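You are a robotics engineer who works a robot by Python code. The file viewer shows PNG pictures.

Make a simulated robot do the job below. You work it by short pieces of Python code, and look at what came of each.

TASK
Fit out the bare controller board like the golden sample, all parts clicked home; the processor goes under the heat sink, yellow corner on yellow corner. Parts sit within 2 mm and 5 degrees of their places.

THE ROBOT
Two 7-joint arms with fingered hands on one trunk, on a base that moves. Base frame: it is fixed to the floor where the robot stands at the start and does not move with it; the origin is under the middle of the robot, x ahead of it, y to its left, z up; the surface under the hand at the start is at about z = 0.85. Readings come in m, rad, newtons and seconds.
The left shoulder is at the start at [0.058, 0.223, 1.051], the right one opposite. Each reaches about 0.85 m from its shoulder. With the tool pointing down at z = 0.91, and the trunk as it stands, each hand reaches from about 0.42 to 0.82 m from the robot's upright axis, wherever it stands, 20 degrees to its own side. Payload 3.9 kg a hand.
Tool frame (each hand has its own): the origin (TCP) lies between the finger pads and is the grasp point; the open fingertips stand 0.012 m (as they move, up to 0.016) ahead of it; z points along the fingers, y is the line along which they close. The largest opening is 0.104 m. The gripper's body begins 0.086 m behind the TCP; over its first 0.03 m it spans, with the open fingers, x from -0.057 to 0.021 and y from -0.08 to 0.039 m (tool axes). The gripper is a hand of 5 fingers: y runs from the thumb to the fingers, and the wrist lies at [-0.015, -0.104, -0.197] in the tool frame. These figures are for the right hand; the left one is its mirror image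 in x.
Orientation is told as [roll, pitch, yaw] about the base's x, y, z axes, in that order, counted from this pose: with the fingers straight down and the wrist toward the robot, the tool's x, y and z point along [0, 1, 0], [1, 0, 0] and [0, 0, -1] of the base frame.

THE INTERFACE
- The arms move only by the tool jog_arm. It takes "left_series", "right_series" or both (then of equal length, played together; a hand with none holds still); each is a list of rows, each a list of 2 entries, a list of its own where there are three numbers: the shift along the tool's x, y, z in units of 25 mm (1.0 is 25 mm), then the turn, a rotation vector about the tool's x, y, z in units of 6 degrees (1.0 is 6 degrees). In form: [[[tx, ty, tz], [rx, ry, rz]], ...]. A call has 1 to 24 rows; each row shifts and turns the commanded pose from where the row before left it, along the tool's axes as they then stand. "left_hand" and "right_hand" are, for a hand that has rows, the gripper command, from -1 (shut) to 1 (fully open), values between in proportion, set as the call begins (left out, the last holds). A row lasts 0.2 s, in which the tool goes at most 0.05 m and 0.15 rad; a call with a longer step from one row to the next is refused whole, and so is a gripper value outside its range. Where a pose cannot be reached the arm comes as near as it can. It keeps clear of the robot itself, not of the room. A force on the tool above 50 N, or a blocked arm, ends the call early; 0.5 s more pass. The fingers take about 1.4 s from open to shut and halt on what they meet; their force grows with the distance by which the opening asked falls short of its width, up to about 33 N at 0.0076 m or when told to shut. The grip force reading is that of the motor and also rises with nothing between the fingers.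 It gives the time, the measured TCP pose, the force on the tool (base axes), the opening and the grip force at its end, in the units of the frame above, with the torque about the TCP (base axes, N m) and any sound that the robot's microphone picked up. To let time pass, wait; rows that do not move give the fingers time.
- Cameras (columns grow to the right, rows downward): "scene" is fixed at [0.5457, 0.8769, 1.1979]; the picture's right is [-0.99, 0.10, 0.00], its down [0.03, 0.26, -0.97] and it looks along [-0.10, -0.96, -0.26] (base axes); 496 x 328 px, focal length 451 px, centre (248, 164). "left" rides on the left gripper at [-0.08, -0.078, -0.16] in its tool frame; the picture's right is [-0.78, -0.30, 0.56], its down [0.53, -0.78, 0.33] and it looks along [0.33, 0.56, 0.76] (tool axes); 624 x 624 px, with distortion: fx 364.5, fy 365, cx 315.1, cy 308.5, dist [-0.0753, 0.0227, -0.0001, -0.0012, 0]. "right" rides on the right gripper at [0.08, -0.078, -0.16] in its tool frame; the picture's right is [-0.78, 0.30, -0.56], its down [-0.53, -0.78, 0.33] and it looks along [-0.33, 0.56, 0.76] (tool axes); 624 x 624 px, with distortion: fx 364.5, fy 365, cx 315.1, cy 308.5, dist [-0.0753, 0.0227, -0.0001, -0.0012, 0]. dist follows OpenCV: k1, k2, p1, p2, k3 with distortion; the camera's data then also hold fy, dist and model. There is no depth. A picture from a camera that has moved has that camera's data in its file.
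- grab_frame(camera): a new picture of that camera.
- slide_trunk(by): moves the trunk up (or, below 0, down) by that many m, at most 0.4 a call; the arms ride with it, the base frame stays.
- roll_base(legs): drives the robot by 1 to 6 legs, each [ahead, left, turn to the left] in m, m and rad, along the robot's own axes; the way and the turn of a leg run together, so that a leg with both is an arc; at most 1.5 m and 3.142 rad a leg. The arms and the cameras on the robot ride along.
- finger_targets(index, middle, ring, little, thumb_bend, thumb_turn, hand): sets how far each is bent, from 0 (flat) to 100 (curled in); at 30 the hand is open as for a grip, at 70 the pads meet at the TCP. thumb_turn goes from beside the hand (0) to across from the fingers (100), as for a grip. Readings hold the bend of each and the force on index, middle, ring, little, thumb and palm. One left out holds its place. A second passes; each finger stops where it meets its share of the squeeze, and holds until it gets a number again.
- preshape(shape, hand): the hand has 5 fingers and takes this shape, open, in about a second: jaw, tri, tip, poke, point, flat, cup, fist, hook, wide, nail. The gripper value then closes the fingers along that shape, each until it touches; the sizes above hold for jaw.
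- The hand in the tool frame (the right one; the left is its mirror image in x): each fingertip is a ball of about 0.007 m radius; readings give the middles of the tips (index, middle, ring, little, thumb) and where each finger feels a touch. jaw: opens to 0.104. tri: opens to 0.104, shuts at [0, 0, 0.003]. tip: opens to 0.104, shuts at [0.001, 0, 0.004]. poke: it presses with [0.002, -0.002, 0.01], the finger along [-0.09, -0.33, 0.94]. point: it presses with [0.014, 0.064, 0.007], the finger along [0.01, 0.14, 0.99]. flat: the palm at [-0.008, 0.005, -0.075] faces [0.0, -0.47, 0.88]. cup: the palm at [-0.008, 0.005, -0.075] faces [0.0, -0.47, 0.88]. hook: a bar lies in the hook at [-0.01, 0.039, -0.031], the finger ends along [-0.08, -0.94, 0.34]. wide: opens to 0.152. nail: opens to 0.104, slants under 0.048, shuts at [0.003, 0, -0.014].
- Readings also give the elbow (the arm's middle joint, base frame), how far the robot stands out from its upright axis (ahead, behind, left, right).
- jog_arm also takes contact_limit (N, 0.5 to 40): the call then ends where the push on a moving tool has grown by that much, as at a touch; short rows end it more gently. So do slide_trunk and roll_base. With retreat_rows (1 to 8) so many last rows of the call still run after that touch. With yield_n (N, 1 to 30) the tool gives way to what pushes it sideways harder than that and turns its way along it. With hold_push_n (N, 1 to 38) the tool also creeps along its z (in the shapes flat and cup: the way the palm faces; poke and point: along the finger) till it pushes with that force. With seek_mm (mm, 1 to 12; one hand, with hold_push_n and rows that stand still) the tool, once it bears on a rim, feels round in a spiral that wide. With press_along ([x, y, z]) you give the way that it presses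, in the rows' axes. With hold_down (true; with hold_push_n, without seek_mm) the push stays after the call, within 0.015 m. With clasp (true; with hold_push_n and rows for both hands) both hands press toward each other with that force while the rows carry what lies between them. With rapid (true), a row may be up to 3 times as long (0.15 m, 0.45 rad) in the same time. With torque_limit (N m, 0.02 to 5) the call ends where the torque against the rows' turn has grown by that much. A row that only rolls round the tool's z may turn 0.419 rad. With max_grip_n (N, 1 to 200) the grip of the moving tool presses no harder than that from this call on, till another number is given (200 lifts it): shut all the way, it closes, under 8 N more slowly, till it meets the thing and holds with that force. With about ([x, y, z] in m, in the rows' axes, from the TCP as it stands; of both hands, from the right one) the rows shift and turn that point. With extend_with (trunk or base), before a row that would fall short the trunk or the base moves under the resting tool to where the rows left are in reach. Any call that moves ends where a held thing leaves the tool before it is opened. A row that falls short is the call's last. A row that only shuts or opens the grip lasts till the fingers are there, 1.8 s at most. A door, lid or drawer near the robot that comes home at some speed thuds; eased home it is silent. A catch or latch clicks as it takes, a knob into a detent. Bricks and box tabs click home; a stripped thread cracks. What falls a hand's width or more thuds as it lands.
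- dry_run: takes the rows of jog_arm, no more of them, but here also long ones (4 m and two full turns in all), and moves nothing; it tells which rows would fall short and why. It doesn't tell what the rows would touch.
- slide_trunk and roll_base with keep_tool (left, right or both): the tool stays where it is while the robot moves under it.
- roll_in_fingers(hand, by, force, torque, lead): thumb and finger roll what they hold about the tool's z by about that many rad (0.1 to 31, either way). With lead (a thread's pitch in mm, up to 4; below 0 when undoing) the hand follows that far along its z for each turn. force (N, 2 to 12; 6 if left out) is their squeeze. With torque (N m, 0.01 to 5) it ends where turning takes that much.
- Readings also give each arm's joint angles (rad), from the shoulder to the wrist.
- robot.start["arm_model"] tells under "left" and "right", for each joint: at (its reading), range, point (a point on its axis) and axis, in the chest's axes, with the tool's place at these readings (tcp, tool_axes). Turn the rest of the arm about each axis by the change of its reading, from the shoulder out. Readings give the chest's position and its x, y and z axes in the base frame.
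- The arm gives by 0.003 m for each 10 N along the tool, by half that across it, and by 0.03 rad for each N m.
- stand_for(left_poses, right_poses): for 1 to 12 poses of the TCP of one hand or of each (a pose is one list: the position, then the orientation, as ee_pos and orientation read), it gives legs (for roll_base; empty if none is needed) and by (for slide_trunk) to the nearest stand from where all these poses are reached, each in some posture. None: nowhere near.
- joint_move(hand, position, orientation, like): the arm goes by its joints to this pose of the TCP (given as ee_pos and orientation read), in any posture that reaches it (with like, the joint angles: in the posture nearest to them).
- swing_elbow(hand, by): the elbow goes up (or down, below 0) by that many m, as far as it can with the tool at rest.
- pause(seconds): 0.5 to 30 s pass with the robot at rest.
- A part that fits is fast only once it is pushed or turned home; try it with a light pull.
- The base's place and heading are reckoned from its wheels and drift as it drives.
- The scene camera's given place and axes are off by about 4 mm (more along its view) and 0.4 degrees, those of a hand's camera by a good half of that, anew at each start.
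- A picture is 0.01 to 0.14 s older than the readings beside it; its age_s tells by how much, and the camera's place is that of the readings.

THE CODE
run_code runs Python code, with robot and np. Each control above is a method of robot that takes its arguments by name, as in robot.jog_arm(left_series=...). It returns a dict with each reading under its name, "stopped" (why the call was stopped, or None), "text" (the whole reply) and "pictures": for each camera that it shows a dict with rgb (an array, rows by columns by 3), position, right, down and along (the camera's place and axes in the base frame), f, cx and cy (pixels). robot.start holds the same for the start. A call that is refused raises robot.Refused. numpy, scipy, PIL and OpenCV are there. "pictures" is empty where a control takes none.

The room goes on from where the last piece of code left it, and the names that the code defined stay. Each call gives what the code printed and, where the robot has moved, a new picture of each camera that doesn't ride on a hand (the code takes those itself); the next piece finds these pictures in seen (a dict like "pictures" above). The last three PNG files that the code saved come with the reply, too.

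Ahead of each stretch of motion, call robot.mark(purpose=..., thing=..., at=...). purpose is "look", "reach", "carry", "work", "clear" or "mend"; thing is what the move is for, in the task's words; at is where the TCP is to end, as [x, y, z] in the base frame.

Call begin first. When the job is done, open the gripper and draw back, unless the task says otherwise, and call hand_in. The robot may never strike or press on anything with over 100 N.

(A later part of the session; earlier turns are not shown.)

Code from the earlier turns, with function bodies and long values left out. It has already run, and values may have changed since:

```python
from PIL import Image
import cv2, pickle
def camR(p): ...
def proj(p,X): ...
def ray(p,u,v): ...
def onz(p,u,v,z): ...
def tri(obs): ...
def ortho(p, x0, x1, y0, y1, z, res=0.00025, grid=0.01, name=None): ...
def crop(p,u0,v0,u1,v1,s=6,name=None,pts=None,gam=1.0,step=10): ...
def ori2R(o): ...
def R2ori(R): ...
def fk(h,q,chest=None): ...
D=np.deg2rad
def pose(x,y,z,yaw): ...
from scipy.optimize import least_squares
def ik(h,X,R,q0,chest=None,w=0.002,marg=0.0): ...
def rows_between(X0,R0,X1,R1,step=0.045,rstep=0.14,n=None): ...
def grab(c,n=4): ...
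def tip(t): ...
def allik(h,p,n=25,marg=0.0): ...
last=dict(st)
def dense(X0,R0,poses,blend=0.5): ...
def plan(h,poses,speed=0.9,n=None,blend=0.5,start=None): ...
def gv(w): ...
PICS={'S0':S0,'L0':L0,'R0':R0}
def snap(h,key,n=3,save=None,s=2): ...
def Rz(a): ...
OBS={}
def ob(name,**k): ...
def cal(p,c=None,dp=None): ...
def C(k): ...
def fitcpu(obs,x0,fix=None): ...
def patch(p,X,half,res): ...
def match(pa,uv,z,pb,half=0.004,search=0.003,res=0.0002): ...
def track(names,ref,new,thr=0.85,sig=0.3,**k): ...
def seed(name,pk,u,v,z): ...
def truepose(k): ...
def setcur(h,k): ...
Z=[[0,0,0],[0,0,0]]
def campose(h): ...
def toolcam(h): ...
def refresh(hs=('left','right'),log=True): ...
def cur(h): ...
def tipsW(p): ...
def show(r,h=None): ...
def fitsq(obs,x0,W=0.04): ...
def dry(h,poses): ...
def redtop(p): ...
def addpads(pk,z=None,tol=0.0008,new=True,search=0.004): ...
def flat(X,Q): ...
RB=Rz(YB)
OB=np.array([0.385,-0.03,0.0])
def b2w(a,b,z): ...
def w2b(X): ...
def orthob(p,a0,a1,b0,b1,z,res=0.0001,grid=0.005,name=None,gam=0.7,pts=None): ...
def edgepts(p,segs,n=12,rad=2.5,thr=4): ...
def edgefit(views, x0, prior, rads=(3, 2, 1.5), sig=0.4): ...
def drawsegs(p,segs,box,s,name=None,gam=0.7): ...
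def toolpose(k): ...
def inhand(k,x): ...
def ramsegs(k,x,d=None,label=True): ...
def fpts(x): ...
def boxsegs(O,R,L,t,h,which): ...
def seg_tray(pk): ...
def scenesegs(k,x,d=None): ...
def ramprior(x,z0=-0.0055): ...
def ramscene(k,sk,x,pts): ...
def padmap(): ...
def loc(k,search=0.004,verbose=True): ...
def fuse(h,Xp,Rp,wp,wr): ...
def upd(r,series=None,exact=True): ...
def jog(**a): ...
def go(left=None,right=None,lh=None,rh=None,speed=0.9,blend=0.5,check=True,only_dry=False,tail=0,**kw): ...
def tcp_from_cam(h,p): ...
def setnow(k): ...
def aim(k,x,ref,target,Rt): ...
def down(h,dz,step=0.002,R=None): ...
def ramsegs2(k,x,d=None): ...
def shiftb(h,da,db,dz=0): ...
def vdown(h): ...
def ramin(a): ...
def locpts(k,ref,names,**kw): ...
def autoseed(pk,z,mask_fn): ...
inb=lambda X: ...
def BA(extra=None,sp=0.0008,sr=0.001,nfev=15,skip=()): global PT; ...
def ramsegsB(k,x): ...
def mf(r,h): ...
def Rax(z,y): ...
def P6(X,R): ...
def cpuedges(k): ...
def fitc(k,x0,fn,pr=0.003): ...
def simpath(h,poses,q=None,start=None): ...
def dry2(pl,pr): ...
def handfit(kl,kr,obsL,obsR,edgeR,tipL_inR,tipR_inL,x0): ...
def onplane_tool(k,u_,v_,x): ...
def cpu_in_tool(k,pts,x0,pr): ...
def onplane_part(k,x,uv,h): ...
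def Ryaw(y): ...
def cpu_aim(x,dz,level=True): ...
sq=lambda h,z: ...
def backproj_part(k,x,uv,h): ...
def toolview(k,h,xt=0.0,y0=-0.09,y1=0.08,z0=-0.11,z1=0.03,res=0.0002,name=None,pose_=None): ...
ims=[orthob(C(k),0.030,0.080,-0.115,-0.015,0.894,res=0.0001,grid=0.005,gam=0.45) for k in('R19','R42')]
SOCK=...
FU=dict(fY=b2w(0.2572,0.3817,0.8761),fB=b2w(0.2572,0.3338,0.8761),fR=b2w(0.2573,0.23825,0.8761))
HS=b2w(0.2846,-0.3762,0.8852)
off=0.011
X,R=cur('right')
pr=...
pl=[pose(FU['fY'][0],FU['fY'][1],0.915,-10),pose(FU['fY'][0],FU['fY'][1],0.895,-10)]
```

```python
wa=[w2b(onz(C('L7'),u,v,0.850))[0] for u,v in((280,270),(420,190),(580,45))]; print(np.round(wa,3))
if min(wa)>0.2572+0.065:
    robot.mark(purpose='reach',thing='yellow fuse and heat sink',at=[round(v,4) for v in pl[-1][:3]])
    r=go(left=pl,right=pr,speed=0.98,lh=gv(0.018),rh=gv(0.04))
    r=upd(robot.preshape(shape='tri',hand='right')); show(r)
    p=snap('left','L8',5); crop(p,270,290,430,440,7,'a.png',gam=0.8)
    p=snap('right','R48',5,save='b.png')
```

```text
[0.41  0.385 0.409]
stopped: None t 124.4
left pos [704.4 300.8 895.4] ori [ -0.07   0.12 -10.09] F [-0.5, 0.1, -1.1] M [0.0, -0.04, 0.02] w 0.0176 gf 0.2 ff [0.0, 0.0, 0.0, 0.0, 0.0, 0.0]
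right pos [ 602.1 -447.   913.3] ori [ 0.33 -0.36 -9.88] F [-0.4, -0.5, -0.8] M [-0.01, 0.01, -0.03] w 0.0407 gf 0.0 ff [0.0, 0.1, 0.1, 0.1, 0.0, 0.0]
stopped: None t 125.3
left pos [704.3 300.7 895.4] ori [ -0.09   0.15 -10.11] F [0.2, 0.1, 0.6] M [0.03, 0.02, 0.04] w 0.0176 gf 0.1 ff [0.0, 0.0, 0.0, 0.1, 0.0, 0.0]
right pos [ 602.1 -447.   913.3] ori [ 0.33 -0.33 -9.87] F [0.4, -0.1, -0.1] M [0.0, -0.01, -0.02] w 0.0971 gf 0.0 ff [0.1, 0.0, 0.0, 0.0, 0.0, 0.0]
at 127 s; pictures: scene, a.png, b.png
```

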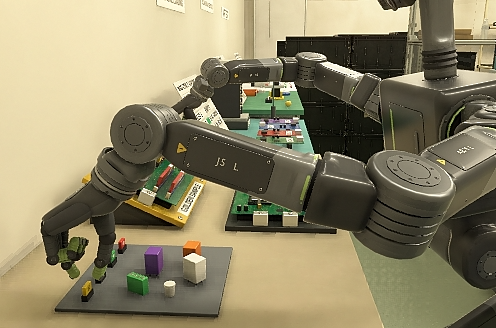

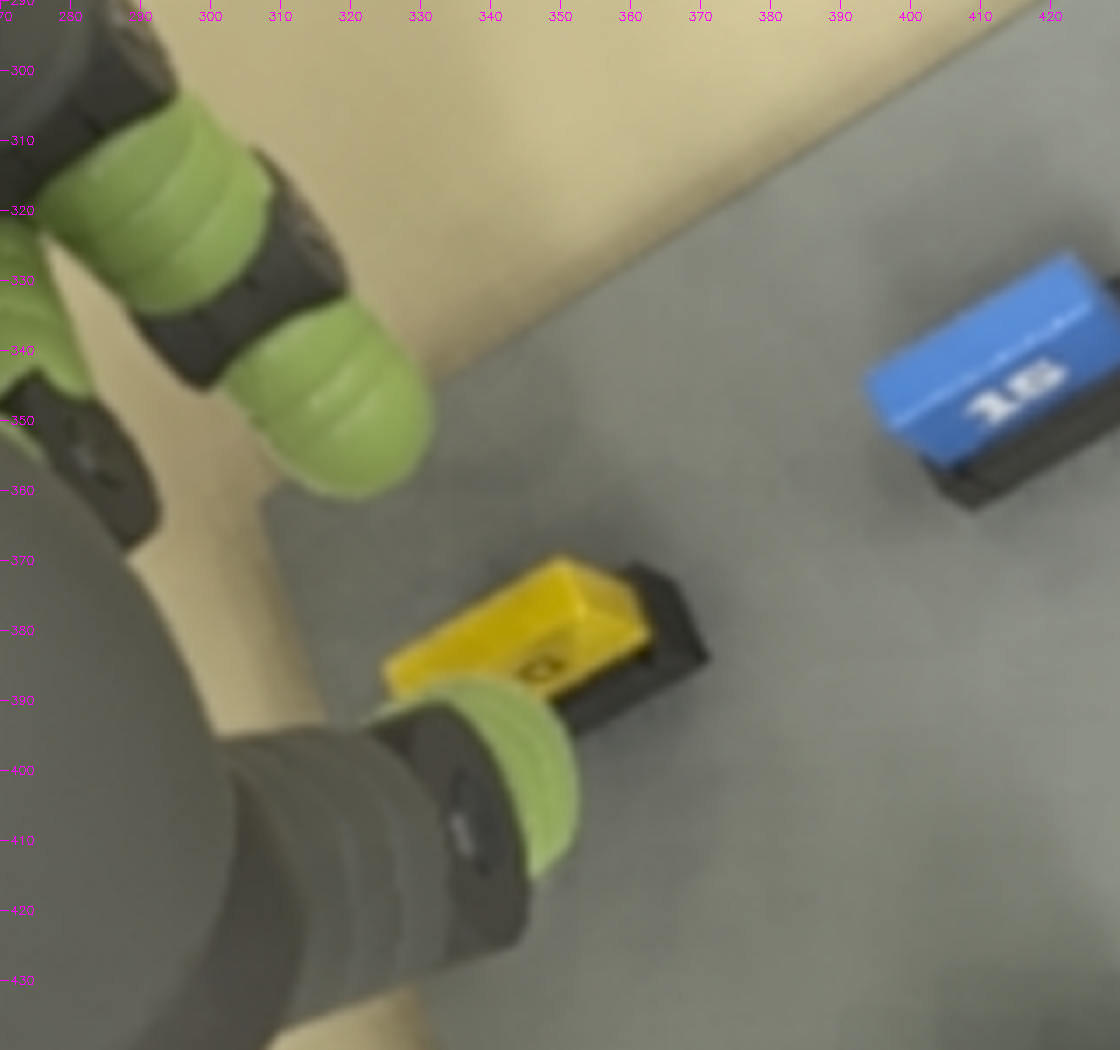

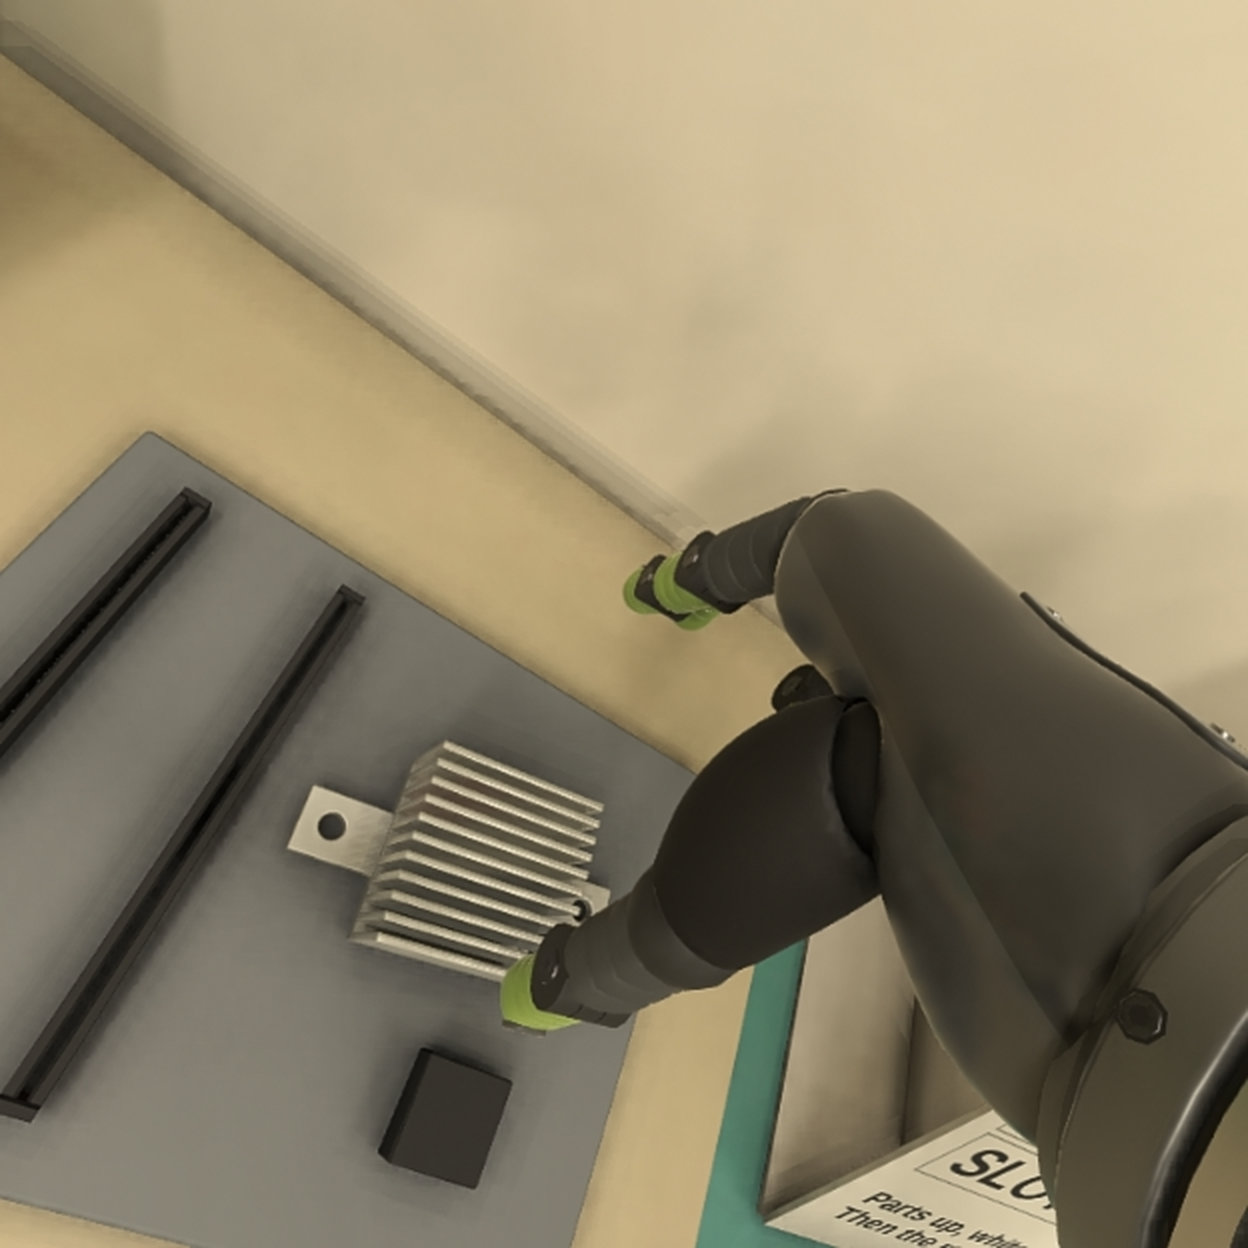

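```python
LTn=['lt_fr','f_red','f_grn','f_blu','t_s0','t_s1','t_s2','t_s3','cap1','cap2','t_c0','t_c1']
locpts('L8','L7',LTn); setnow('L8')
print({n:np.round(proj(C('L8'),PT[n]).ravel()-OBS[n]['L8'][:2],1) for n in LTn if 'L8' in OBS[n]})
def boxpts(O,yaw,la,lb,zs):
    Q=Rz(D(yaw)) if np.ndim(Rz(0.1))==2 else None
    return [O+Q@np.array([i*la/2,j*lb/2,z]) for z in zs for i,j in((1,1),(1,-1),(-1,-1),(-1,1))]
crop(C('L8'),310,310,450,410,8,'a.png',gam=0.8,pts=boxpts(FU['fY'],-10,0.0053,0.0191,[0,-0.013])+boxpts(FU['fB'],-10,0.0053,0.0191,[0,-0.013]))
X,R=toolpose('L8'); print(R.T@(FU['fY']-X)*1000, np.rad2deg(R2ori(R)), last['left_fingertips'])
toolview_=snap('scene','S20',5); toolview('S20','left',0.0,y0=-0.06,y1=0.06,z0=-0.04,z1=0.05,res=0.00012,name='b.png')
```

```text
loc L8 10 dp [-0.  -1.   0.2  0.3  0.2 -0.7] rms px 0.56
{'lt_fr': array([-0.7,  1.9]), 'f_red': array([ 0.9, -0.2]), 'f_grn': array([ 0.8, -0.1]), 'f_blu': array([ 0.5, -0.1]), 't_s0': array([0.2, 0. ]), 't_s1': array([-0. , -0.3]), 't_s2': array([-0.2,  0.1]), 't_s3': array([-0.1,  0.3]), 't_c0': array([-0.3,  0. ]), 't_c1': array([-0.5, -0.2])}
[ 2.5261  0.1663 19.5137] [ -0.0954   0.241  -10.1773] [[-0.0007, 0.0163, 0.0042], [0.0083, -0.0042, -0.0473], [0.0249, -0.0069, -0.0546], [0.036, -0.0077, -0.0617], [0.0005, -0.0169, 0.0028]]
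at 129 s; pictures: a.png, b.png
```

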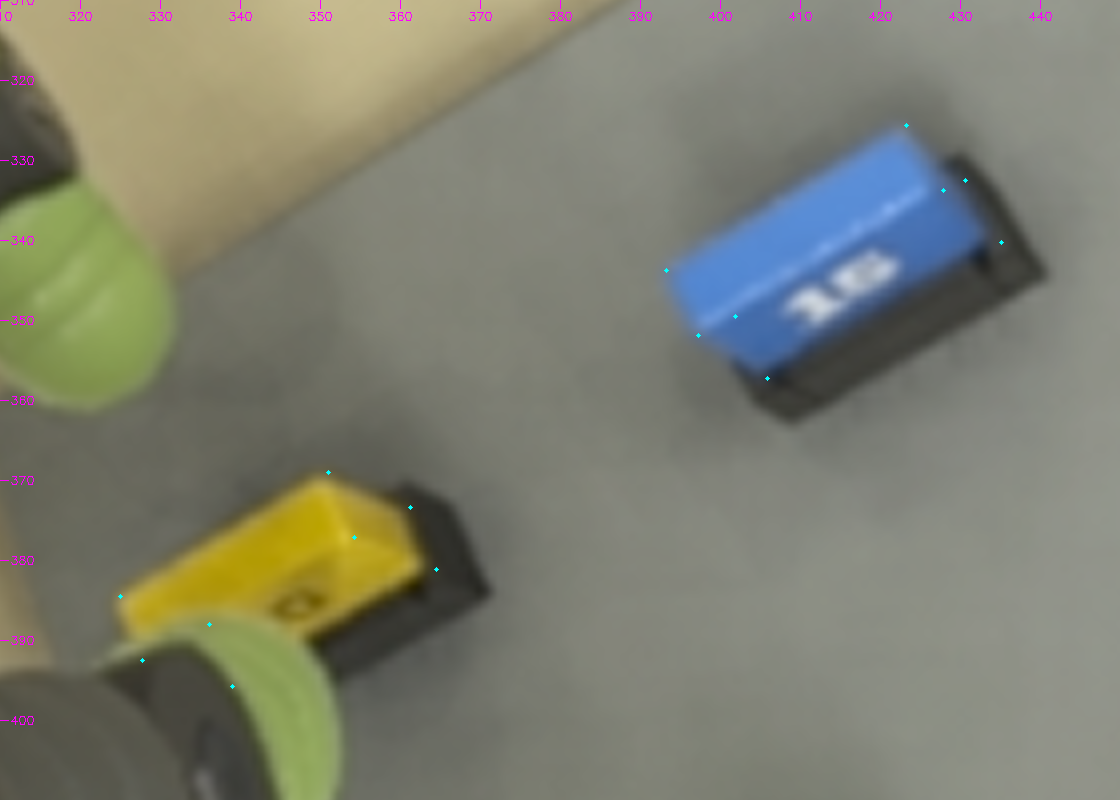

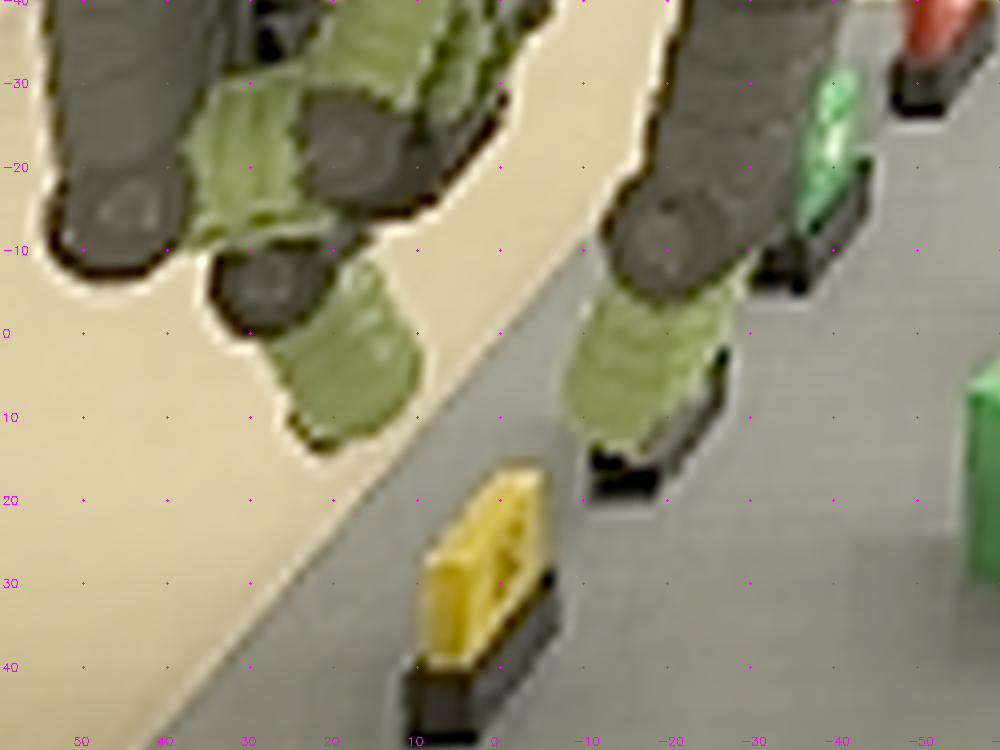

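```python
X,R=cur('left')
T=X+R@np.array([0.0024,0.0005,0.0208])
robot.mark(purpose='reach',thing='yellow fuse',at=np.round(T,4).tolist())
rows=plan('left',[pose(*T,-10)],0.25)
r=jog(left_series=rows,contact_limit=5); show(r,'left')
if not r['stopped']:
    r=jog(left_series=[Z],left_hand=-1,max_grip_n=10); show(r,'left'); print(r['left_fingertips'])
p=snap('left','L9',5); locpts('L9','L8',LTn[1:]); setnow('L9')
crop(C('L9'),290,330,370,410,12,'a.png',gam=0.8,pts=boxpts(FU['fY'],-10,0.0053,0.0191,[0,-0.012]))
X,R=toolpose('L9'); print(R.T@(FU['fY']-X)*1000)
```

```text
stopped: None t 130.2
left pos [705.  301.8 874.5] ori [-0.01 -0.11 -9.87] F [-0.1, -0.5, -0.3] M [-0.01, 0.0, -0.02] w 0.0176 gf 0.1 ff [0.0, 0.1, 0.1, 0.0, 0.1, 0.0]
stopped: None t 131.8
left pos [705.  302.2 874.3] ori [-0.02 -0.15 -9.8 ] F [-0.4, -0.1, 0.0] M [-0.03, -0.03, -0.01] w 0.0023 gf 10.0 ff [8.9, 0.0, 0.0, 0.0, 9.5, 0.0]
   left_mean force : [-0.32, 0.01, 0.1]
   left_touch : [[-0.0012, 0.004, 0.0029], None, None, None, [0.0, -0.0008, 0.0035]]
[[-0.001, 0.0084, 0.0033], [0.0087, -0.0026, -0.0518], [0.0247, -0.0065, -0.0602], [0.0366, -0.0073, -0.0659], [-0.0004, -0.0069, 0.0034]]
loc L9 9 dp [-1.5 -1.9  0.9  0.   0.3 -1.9] rms px 0.25
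[-0.4506  0.5771 -1.6284]
at 132 s; pictures: scene, a.png
```

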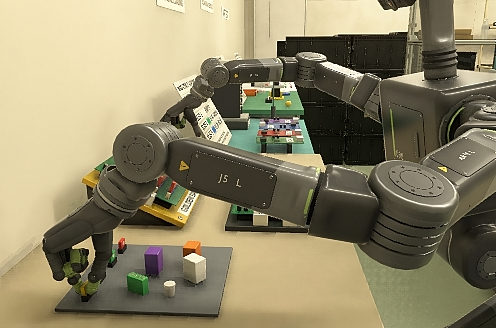

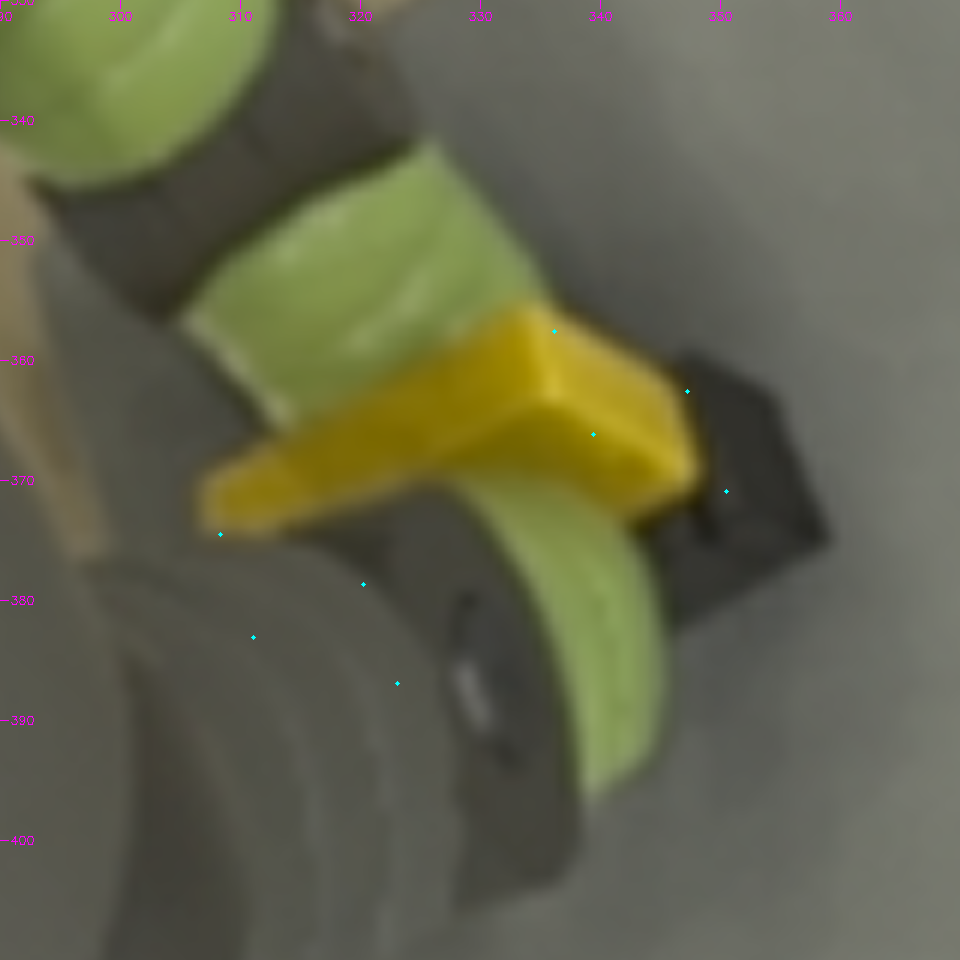

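```python
X,R=cur('left')
W=b2w(*SOCK['fY'])
T=W+RB@np.array([-0.0015,0.0005,0.0255])
robot.mark(purpose='carry',thing='yellow fuse',at=np.round(T,4).tolist())
r=jog(left_series=down('left',-0.012,0.006),contact_limit=8); show(r,'left')
if not r['stopped']:
    r=go(left=[pose(X[0],X[1],0.915,-10),pose(0.62,0.26,0.945,-10),pose(0.49,0.15,0.955,-10),pose(T[0]+0.005,T[1]+0.02,0.95,-10),pose(*T,-10)],speed=0.95)
    p=snap('left','L10',5,save='b.png'); loc('L10'); setnow('L10')
    crop(C('L10'),295,335,395,425,11,'a.png',gam=0.7,pts=boxpts(W,-10,0.0108,0.024,[0]))
```

```text
stopped: None t 133.0
left pos [704.2 302.3 886.6] ori [-0.06 -0.21 -9.75] F [-0.6, 0.1, 0.0] M [-0.03, -0.02, -0.01] w 0.0022 gf 9.7 ff [9.2, 0.0, 0.1, 0.0, 9.2, 0.0]
   left_touch : [[-0.0004, 0.0042, 0.0031], None, None, None, [0.0003, -0.0015, 0.0032]]
stopped: None t 136.3
left pos [377.7 -64.9 913.5] ori [  0.24   0.1  -10.05] F [0.1, -0.5, 0.4] M [-0.01, 0.0, -0.01] w 0.0022 gf 9.8 ff [9.1, 0.1, 0.0, 0.0, 9.0, 0.0]
   left_touch : [[-0.0018, 0.0039, 0.0033], None, None, None, [-0.0005, -0.0007, 0.0035]]
loc L10 33 of 44 shift [ 1.1 -0.2  0. ] dp [-1.3 -0.5  0.8  1.3  0.5  0.4] rms px 0.22
at 137 s; pictures: scene, b.png, a.png
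```

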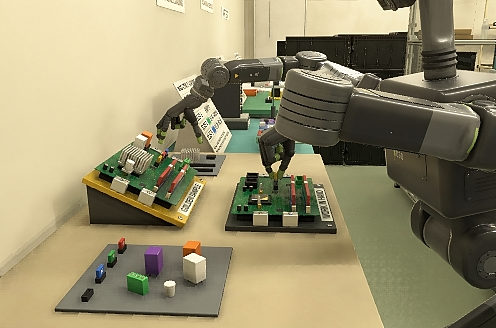

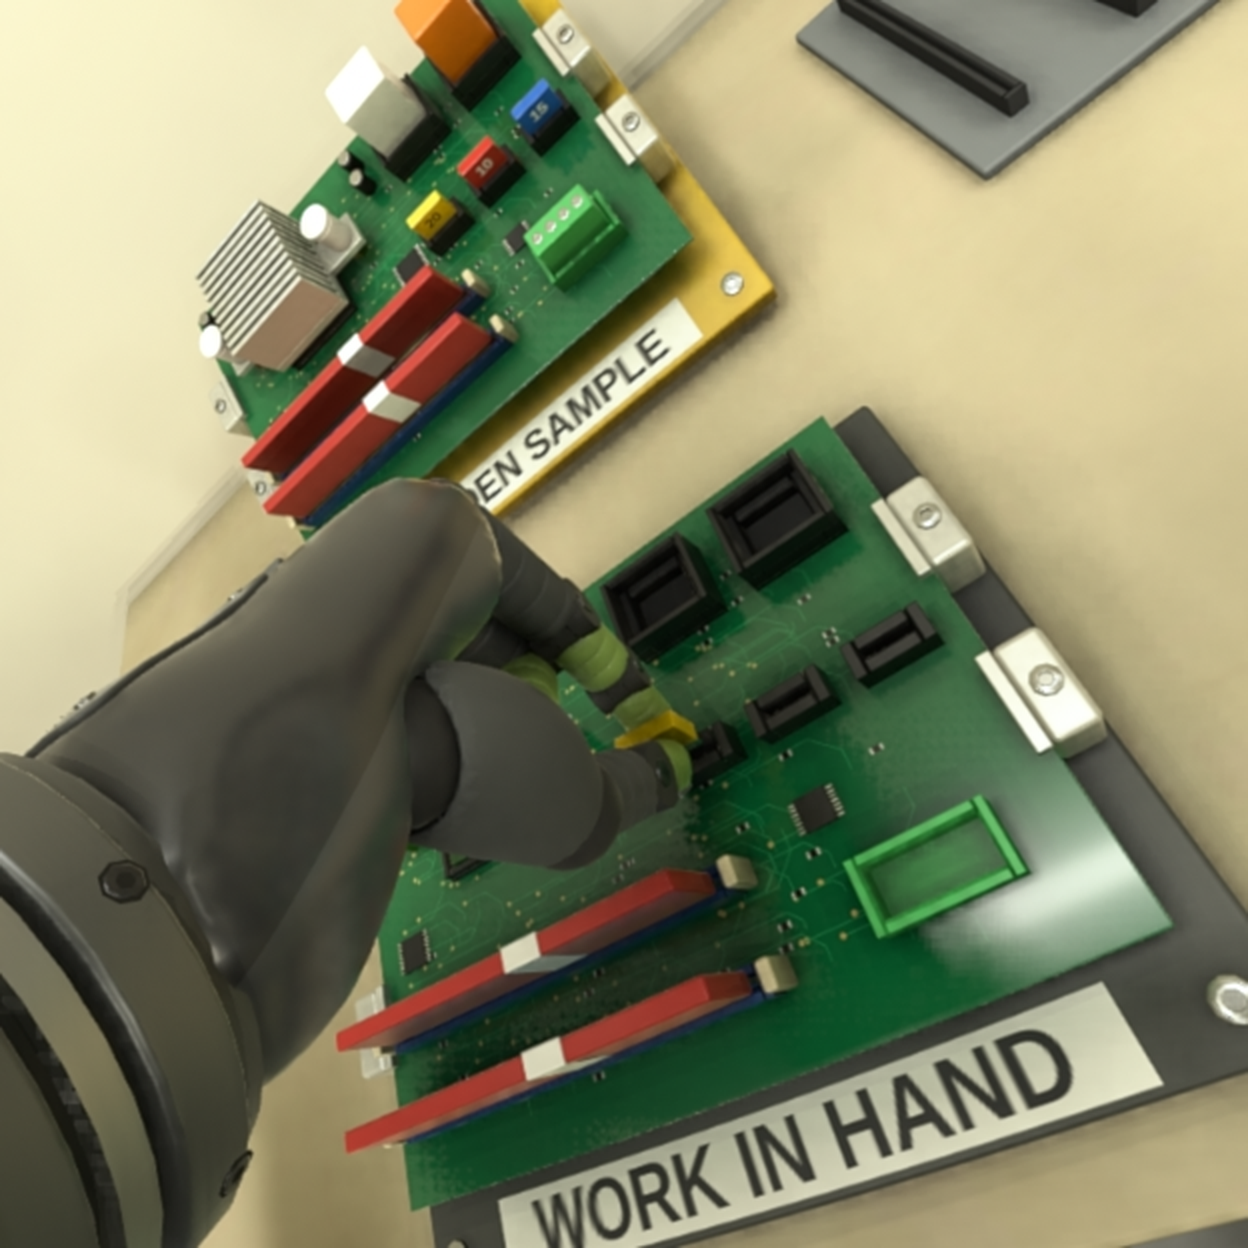

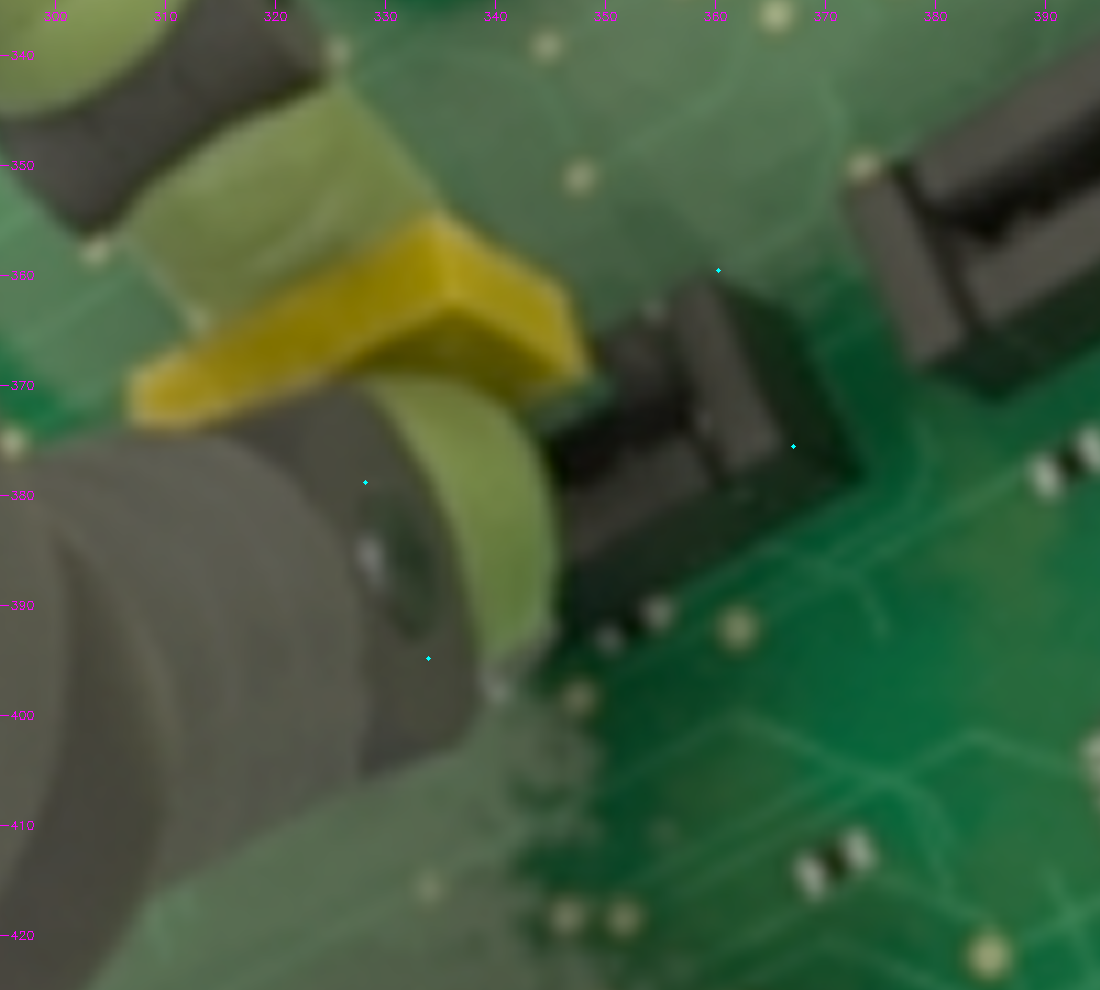

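```python
def part_in_tool(k,pts,x0,pr):
    def f(x):
        O,R=inhand(k,x)
        return np.r_[((proj(C(k),np.array([q for q,uv in pts])@R.T+O)-np.array([uv for q,uv in pts]))/0.4).ravel(),(x-x0)/pr]
    s=least_squares(f,x0,x_scale=0.001); sd=np.sqrt(np.diag(np.linalg.inv(s.jac.T@s.jac)))
    print(k,np.round(s.x[:3]*1000,1),np.round(np.rad2deg(s.x[3:]),1),'sd',np.round(sd[:3]*1000,1),np.round(np.rad2deg(sd[3:]),1),'res',np.round(s.fun,1)); return s.x
fl,ft,fh=0.0094,0.0026,0.0118
def fusepts(tfr,tnr,tfl,bfr,bnr): return [((-fl,ft,0),tfr),((-fl,-ft,0),tnr),((fl,ft,0),tfl),((-fl,ft,fh),bfr),((-fl,-ft,fh),bnr)]
xf0=np.array([-0.0003,0.0015,-0.0016,0,0,0]); prf=np.array([.001,.0007,.001,.07,.07,.07])
x9=part_in_tool('L9',fusepts((334.5,354.6),(336.3,363.2),(306.3,370.2),(346.2,361.3),(348.6,369.8)),xf0,prf)
xf=part_in_tool('L10',fusepts((334.3,354.3),(336.3,362.7),(306.3,369.7),(346.2,361.3),(348.8,370.0)),xf0,prf)
O,R=inhand('L10',xf)
bl=[O+R@np.array(q) for q in((-0.007,0,0.012),(-0.007,0,0.016),(-0.007,0,0.018),(-0.007,0,0.020),(-0.003,0,0.019))]
crop(C('L10'),325,345,375,395,20,'a.png',gam=0.5,pts=bl+[O+R@np.array(q) for q,_ in fusepts(*[0]*5)])
print(w2b(O)*1000,w2b(O+R@np.array([0,0,0.019]))*1000,np.rad2deg(R2ori(R)))
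snap('scene','S21',10); toolview('S21','left',0.0,y0=-0.04,y1=0.04,z0=-0.03,z1=0.045,res=0.0001,name='b.png')
```

```text
L9 [-0.6  2.4 -3. ] [ 5.3 -0.5  3. ] sd [0.3 0.4 0.7] [1.1 1.  0.9] res [-0.5  0.5  0.7  0.1  0.9  0.  -0.4  0.3 -0.5 -0.5 -0.3  1.3 -1.4  1.3 -0.1  0.7]
L10 [-0.7  2.5 -3.2] [ 6.5 -0.5  3.1] sd [0.3 0.4 0.7] [1.1 1.  0.9] res [ 0.   0.4  0.5  0.4  0.9  0.3 -0.1  0.4 -1.  -0.9 -0.4  1.5 -1.6  1.6 -0.1  0.8]
[  1.1223 -37.4342 918.1971] [ -1.0756 -37.4617 899.3247] [ -0.4668   6.627  -13.3209]
at 139 s; pictures: a.png, b.png
```

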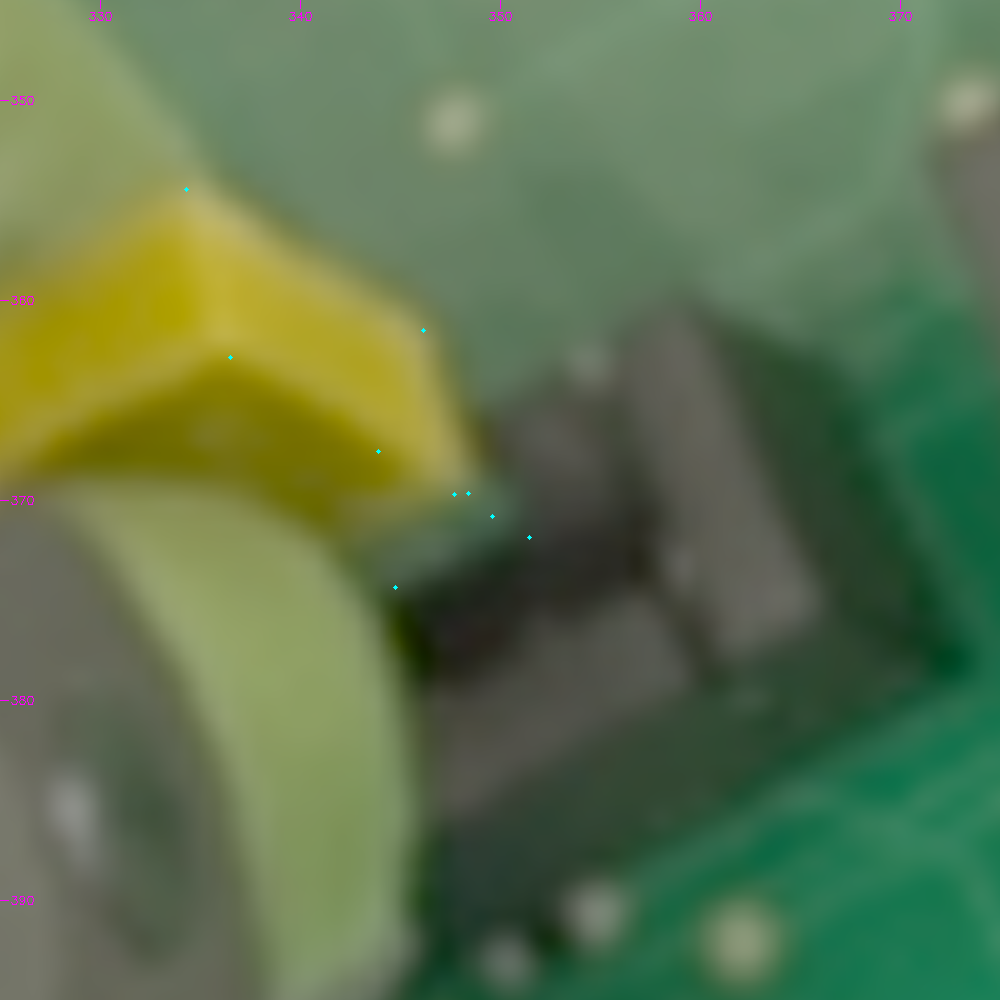

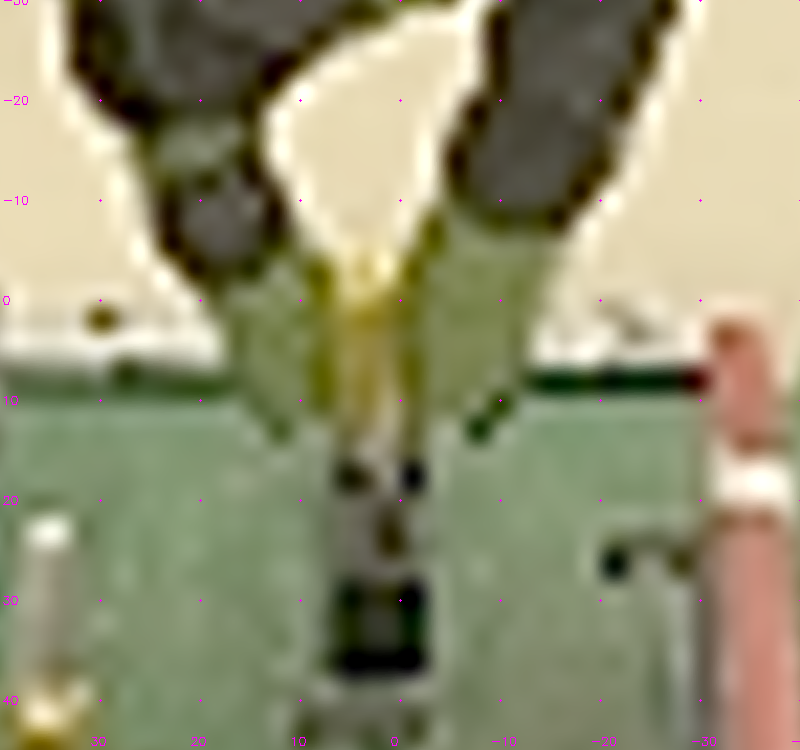

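```python
xf[3]=D(5.5); xf[5]=D(2.8)
TIPF=(0,0,0.0185)
P=aim(None,xf,TIPF,W+np.array([0,0,0.002]),Ryaw(-10))
robot.mark(purpose='carry',thing='yellow fuse',at=np.round(P[:3],4).tolist())
r=go(left=[P],speed=0.3)
def rep(k,x,ref,W):
    O,R=inhand(k,x); d=RB.T@(O+R@np.array(ref)-W); o=np.rad2deg(R2ori(R)); print('tip rel. target (a,b,z)',np.round(d*1000,2),'ori',np.round(o,1)); return d
p=snap('left','L11',5); loc('L11'); setnow('L11')
d=rep('L11',xf,TIPF,W)
O,R=inhand('L11',xf)
crop(C('L11'),300,345,375,400,14,'a.png',gam=0.5,pts=[O+R@np.array(q) for q,_ in fusepts(*[0]*5)]+boxpts(W,-10,0.0108,0.024,[0])+boxpts(W,-10,0.0,0.015,[0]))
```

```text
stopped: None t 140.1
left pos [377.1 -65.8 907.7] ori [ 0.29 -5.55 -7.17] F [-1.0, -0.5, -0.4] M [0.03, 0.01, 0.0] w 0.0022 gf 9.9 ff [9.0, 0.0, 0.0, 0.0, 9.1, 0.0]
   left_touch : [[-0.0011, 0.0038, 0.0031], None, None, None, [0.0, -0.0014, 0.0036]]
loc L11 16 of 35 shift [0.8 1.4 0. ] dp [-1.6 -2.   1.5  0.   0.1 -0.1] rms px 0.22
tip rel. target (a,b,z) [ 0.53 -1.65  2.49] ori [ -0.1  -0.  -10. ]
at 140 s; pictures: scene, a.png
```

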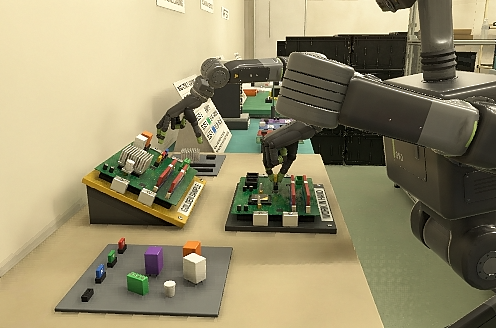

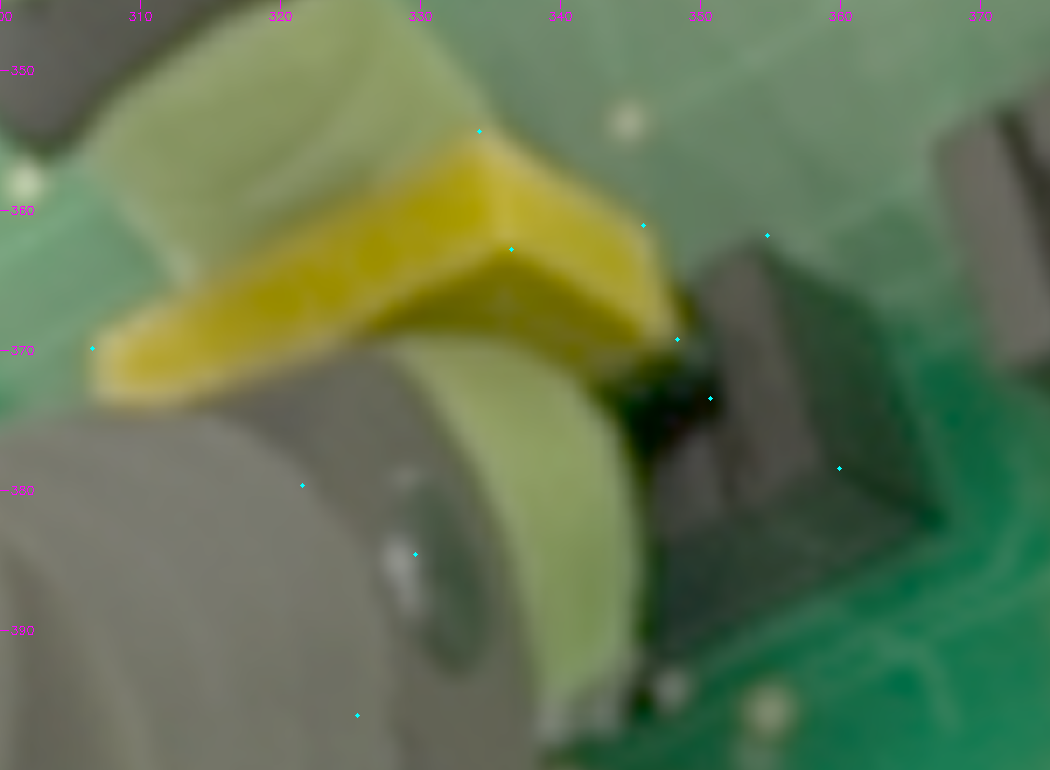

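```python
robot.mark(purpose='carry',thing='yellow fuse',at=[0.377,-0.0645,0.900])
rows=[shiftb('left',-0.0005,0.0019,0)]+down('left',0.012,0.002)
r=jog(left_series=rows,contact_limit=4); show(r,'left')
p=snap('left','L12',5); loc('L12'); setnow('L12')
d=rep('L12',xf,TIPF,W)
O,R=inhand('L12',xf)
crop(C('L12'),300,345,375,400,14,'a.png',gam=0.5,pts=[O+R@np.array(q) for q,_ in fusepts(*[0]*5)]+boxpts(W,-10,0.0108,0.024,[0]))
```

```text
stopped: stopped in row 5 (left hand): the force on the tool changed by as much as was asked; the commanded pose now lies on the row's line, as far along as the tool got t 141.8
left pos [377.5 -64.  904.4] ori [ 0.21 -5.61 -7.13] F [0.6, -1.2, -0.1] M [0.02, -0.03, 0.01] w 0.0022 gf 9.8 ff [9.4, 0.0, 0.1, 0.0, 9.6, 0.0]
   left_touch : [[-0.0009, 0.0043, 0.0033], None, None, None, [-0.0007, -0.0013, 0.0029]]
   stopped in row 5 (left hand) : the force on the tool changed by as much as was asked; the commanded pose now lies on the row's line, as far along as the tool got
loc L12 23 of 37 shift [0.2 1.3 0. ] dp [-0.8 -2.1  1.1  1.2  0.2 -0.6] rms px 0.24
tip rel. target (a,b,z) [-0.49  0.08  0.14] ori [-0.1 -0.  -9.9]
at 142 s; pictures: scene, a.png
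```

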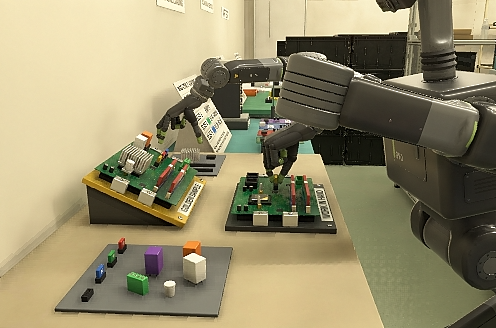

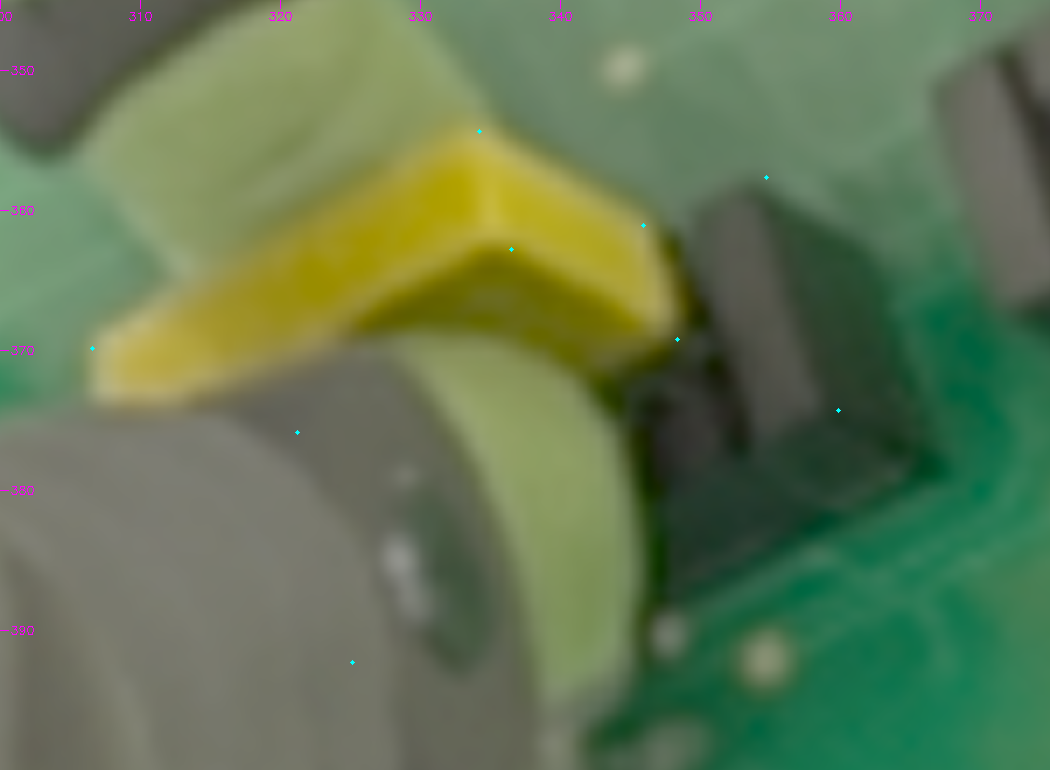

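```python
robot.mark(purpose='work',thing='yellow fuse',at=[0.378,-0.064,0.898])
rows=[Z,shiftb('left',0.0004,0,0),shiftb('left',0.0004,0,0),Z,Z]
r=jog(left_series=rows,hold_push_n=4,press_along=vdown('left')); show(r,'left')
p=snap('left','L13',5); loc('L13'); setnow('L13')
d=rep('L13',xf,TIPF,W)
O,R=inhand('L13',xf)
crop(C('L13'),300,345,375,400,14,'a.png',gam=0.5,pts=[O+R@np.array(q) for q,_ in fusepts(*[0]*5)]+boxpts(W,-10,0.0108,0.024,[0]))
```

```text
stopped: None t 143.3
left pos [377.8 -64.3 904.2] ori [ 0.17 -5.57 -7.07] F [-1.5, 0.3, 3.6] M [0.0, 0.02, 0.05] w 0.0033 gf 9.9 ff [10.0, 0.0, 0.0, 0.0, 11.4, 0.0]
   left_mean force : [-1.23, 0.02, 4.27]
   left_touch : [[-0.0014, 0.0042, 0.003], None, None, None, [0.0001, -0.0023, 0.003]]
loc L13 22 of 31 shift [-0.7  1.   0. ] dp [-0.  -1.8  1.1  1.2 -0.1 -0.5] rms px 0.2
tip rel. target (a,b,z) [ 0.15  0.05 -0.49] ori [-0.  -0.  -9.9]
at 144 s; pictures: scene, a.png
```

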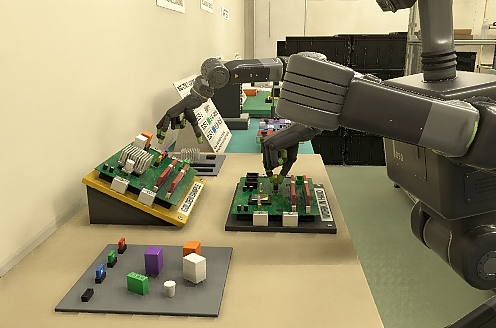

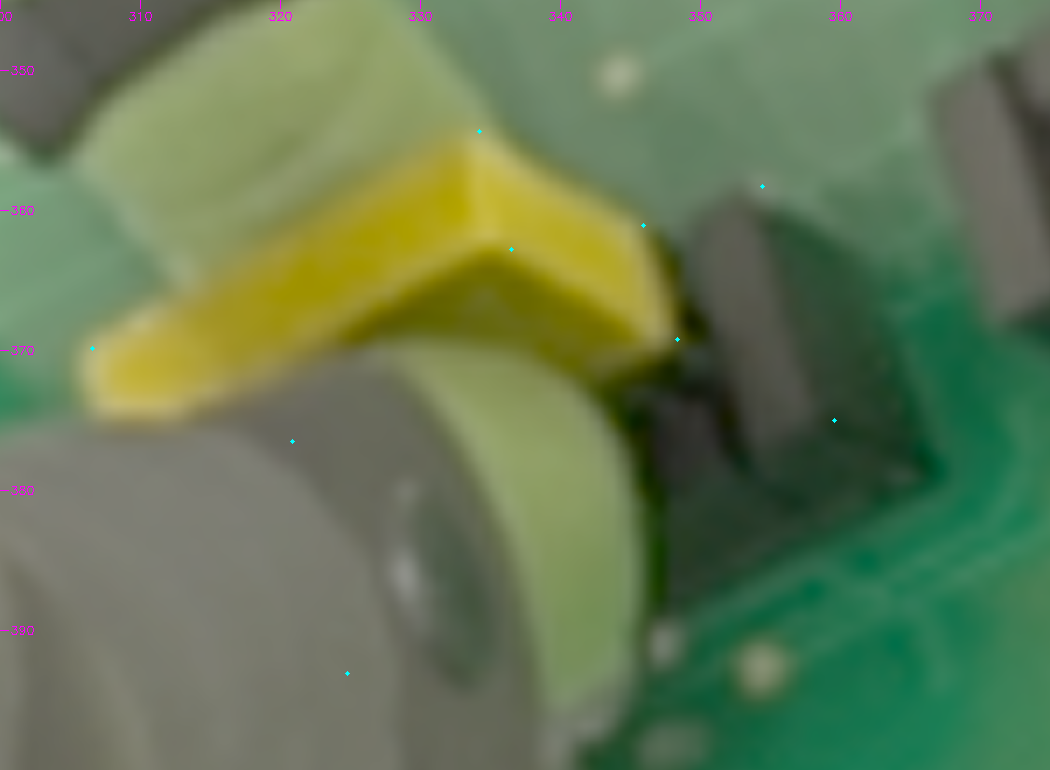

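```python
snap('scene','S22',20)
def sideview(k,b,a0,a1,z0,z1,res=0.00005,gam=0.6,grid=0.005):
    As=np.arange(a1,a0,-res); zs=np.arange(z1,z0,-res)
    Q=np.stack(np.broadcast_arrays(As[None,:],b,zs[:,None]),-1)@RB.T+OB
    uv=proj(C(k),Q).astype(np.float32); im=np.ascontiguousarray(cv2.remap((255*(PICS[k]['rgb']/255.)**gam).astype(np.uint8),uv[...,0],uv[...,1],cv2.INTER_CUBIC))
    for z in np.arange(z0,z1,grid):
        r=int(round((z1-z)/res)); cv2.putText(im,f'{z*1000:.0f}',(2,r+4),0,0.4,(255,0,255),1)
        for a in np.arange(a0,a1,grid): cv2.circle(im,(int(round((a1-a)/res)),r),1,(255,0,255),-1)
    for a in np.arange(a0,a1,grid): cv2.putText(im,f'{a*1000:.0f}',(int(round((a1-a)/res))-10,12),0,0.4,(255,0,255),1)
    return im
Image.fromarray(np.hstack([sideview(k,-0.028,-0.015,0.015,0.875,0.925,res=0.00007) for k in('S21','S22')])).save('a.png')
crop(PICS['L10'],195,30,295,135,10,'b.png',gam=0.8)
x13=part_in_tool('L13',fusepts((333.5,354.6),(335.2,362.8),(305.4,370.4),(345.7,361.3),(348.5,370.0)),xf,np.array([.001,.0007,.001,.07,.07,.07]))
d=rep('L13',x13,TIPF,W)
```

```text
L13 [-0.6  2.2 -4. ] [ 7.1 -1.5  2.8] sd [0.3 0.4 0.7] [1.1 1.  0.9] res [-0.5 -0.2  0.7  0.3  1.6 -0.2 -0.2  0.7 -1.5 -0.7  0.1 -0.4 -0.8  0.4 -0.3 -0. ]
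tip rel. target (a,b,z) [-0.75 -0.22  0.3 ] ori [ -1.2   1.6 -10. ]
at 146 s; pictures: a.png, b.png
```

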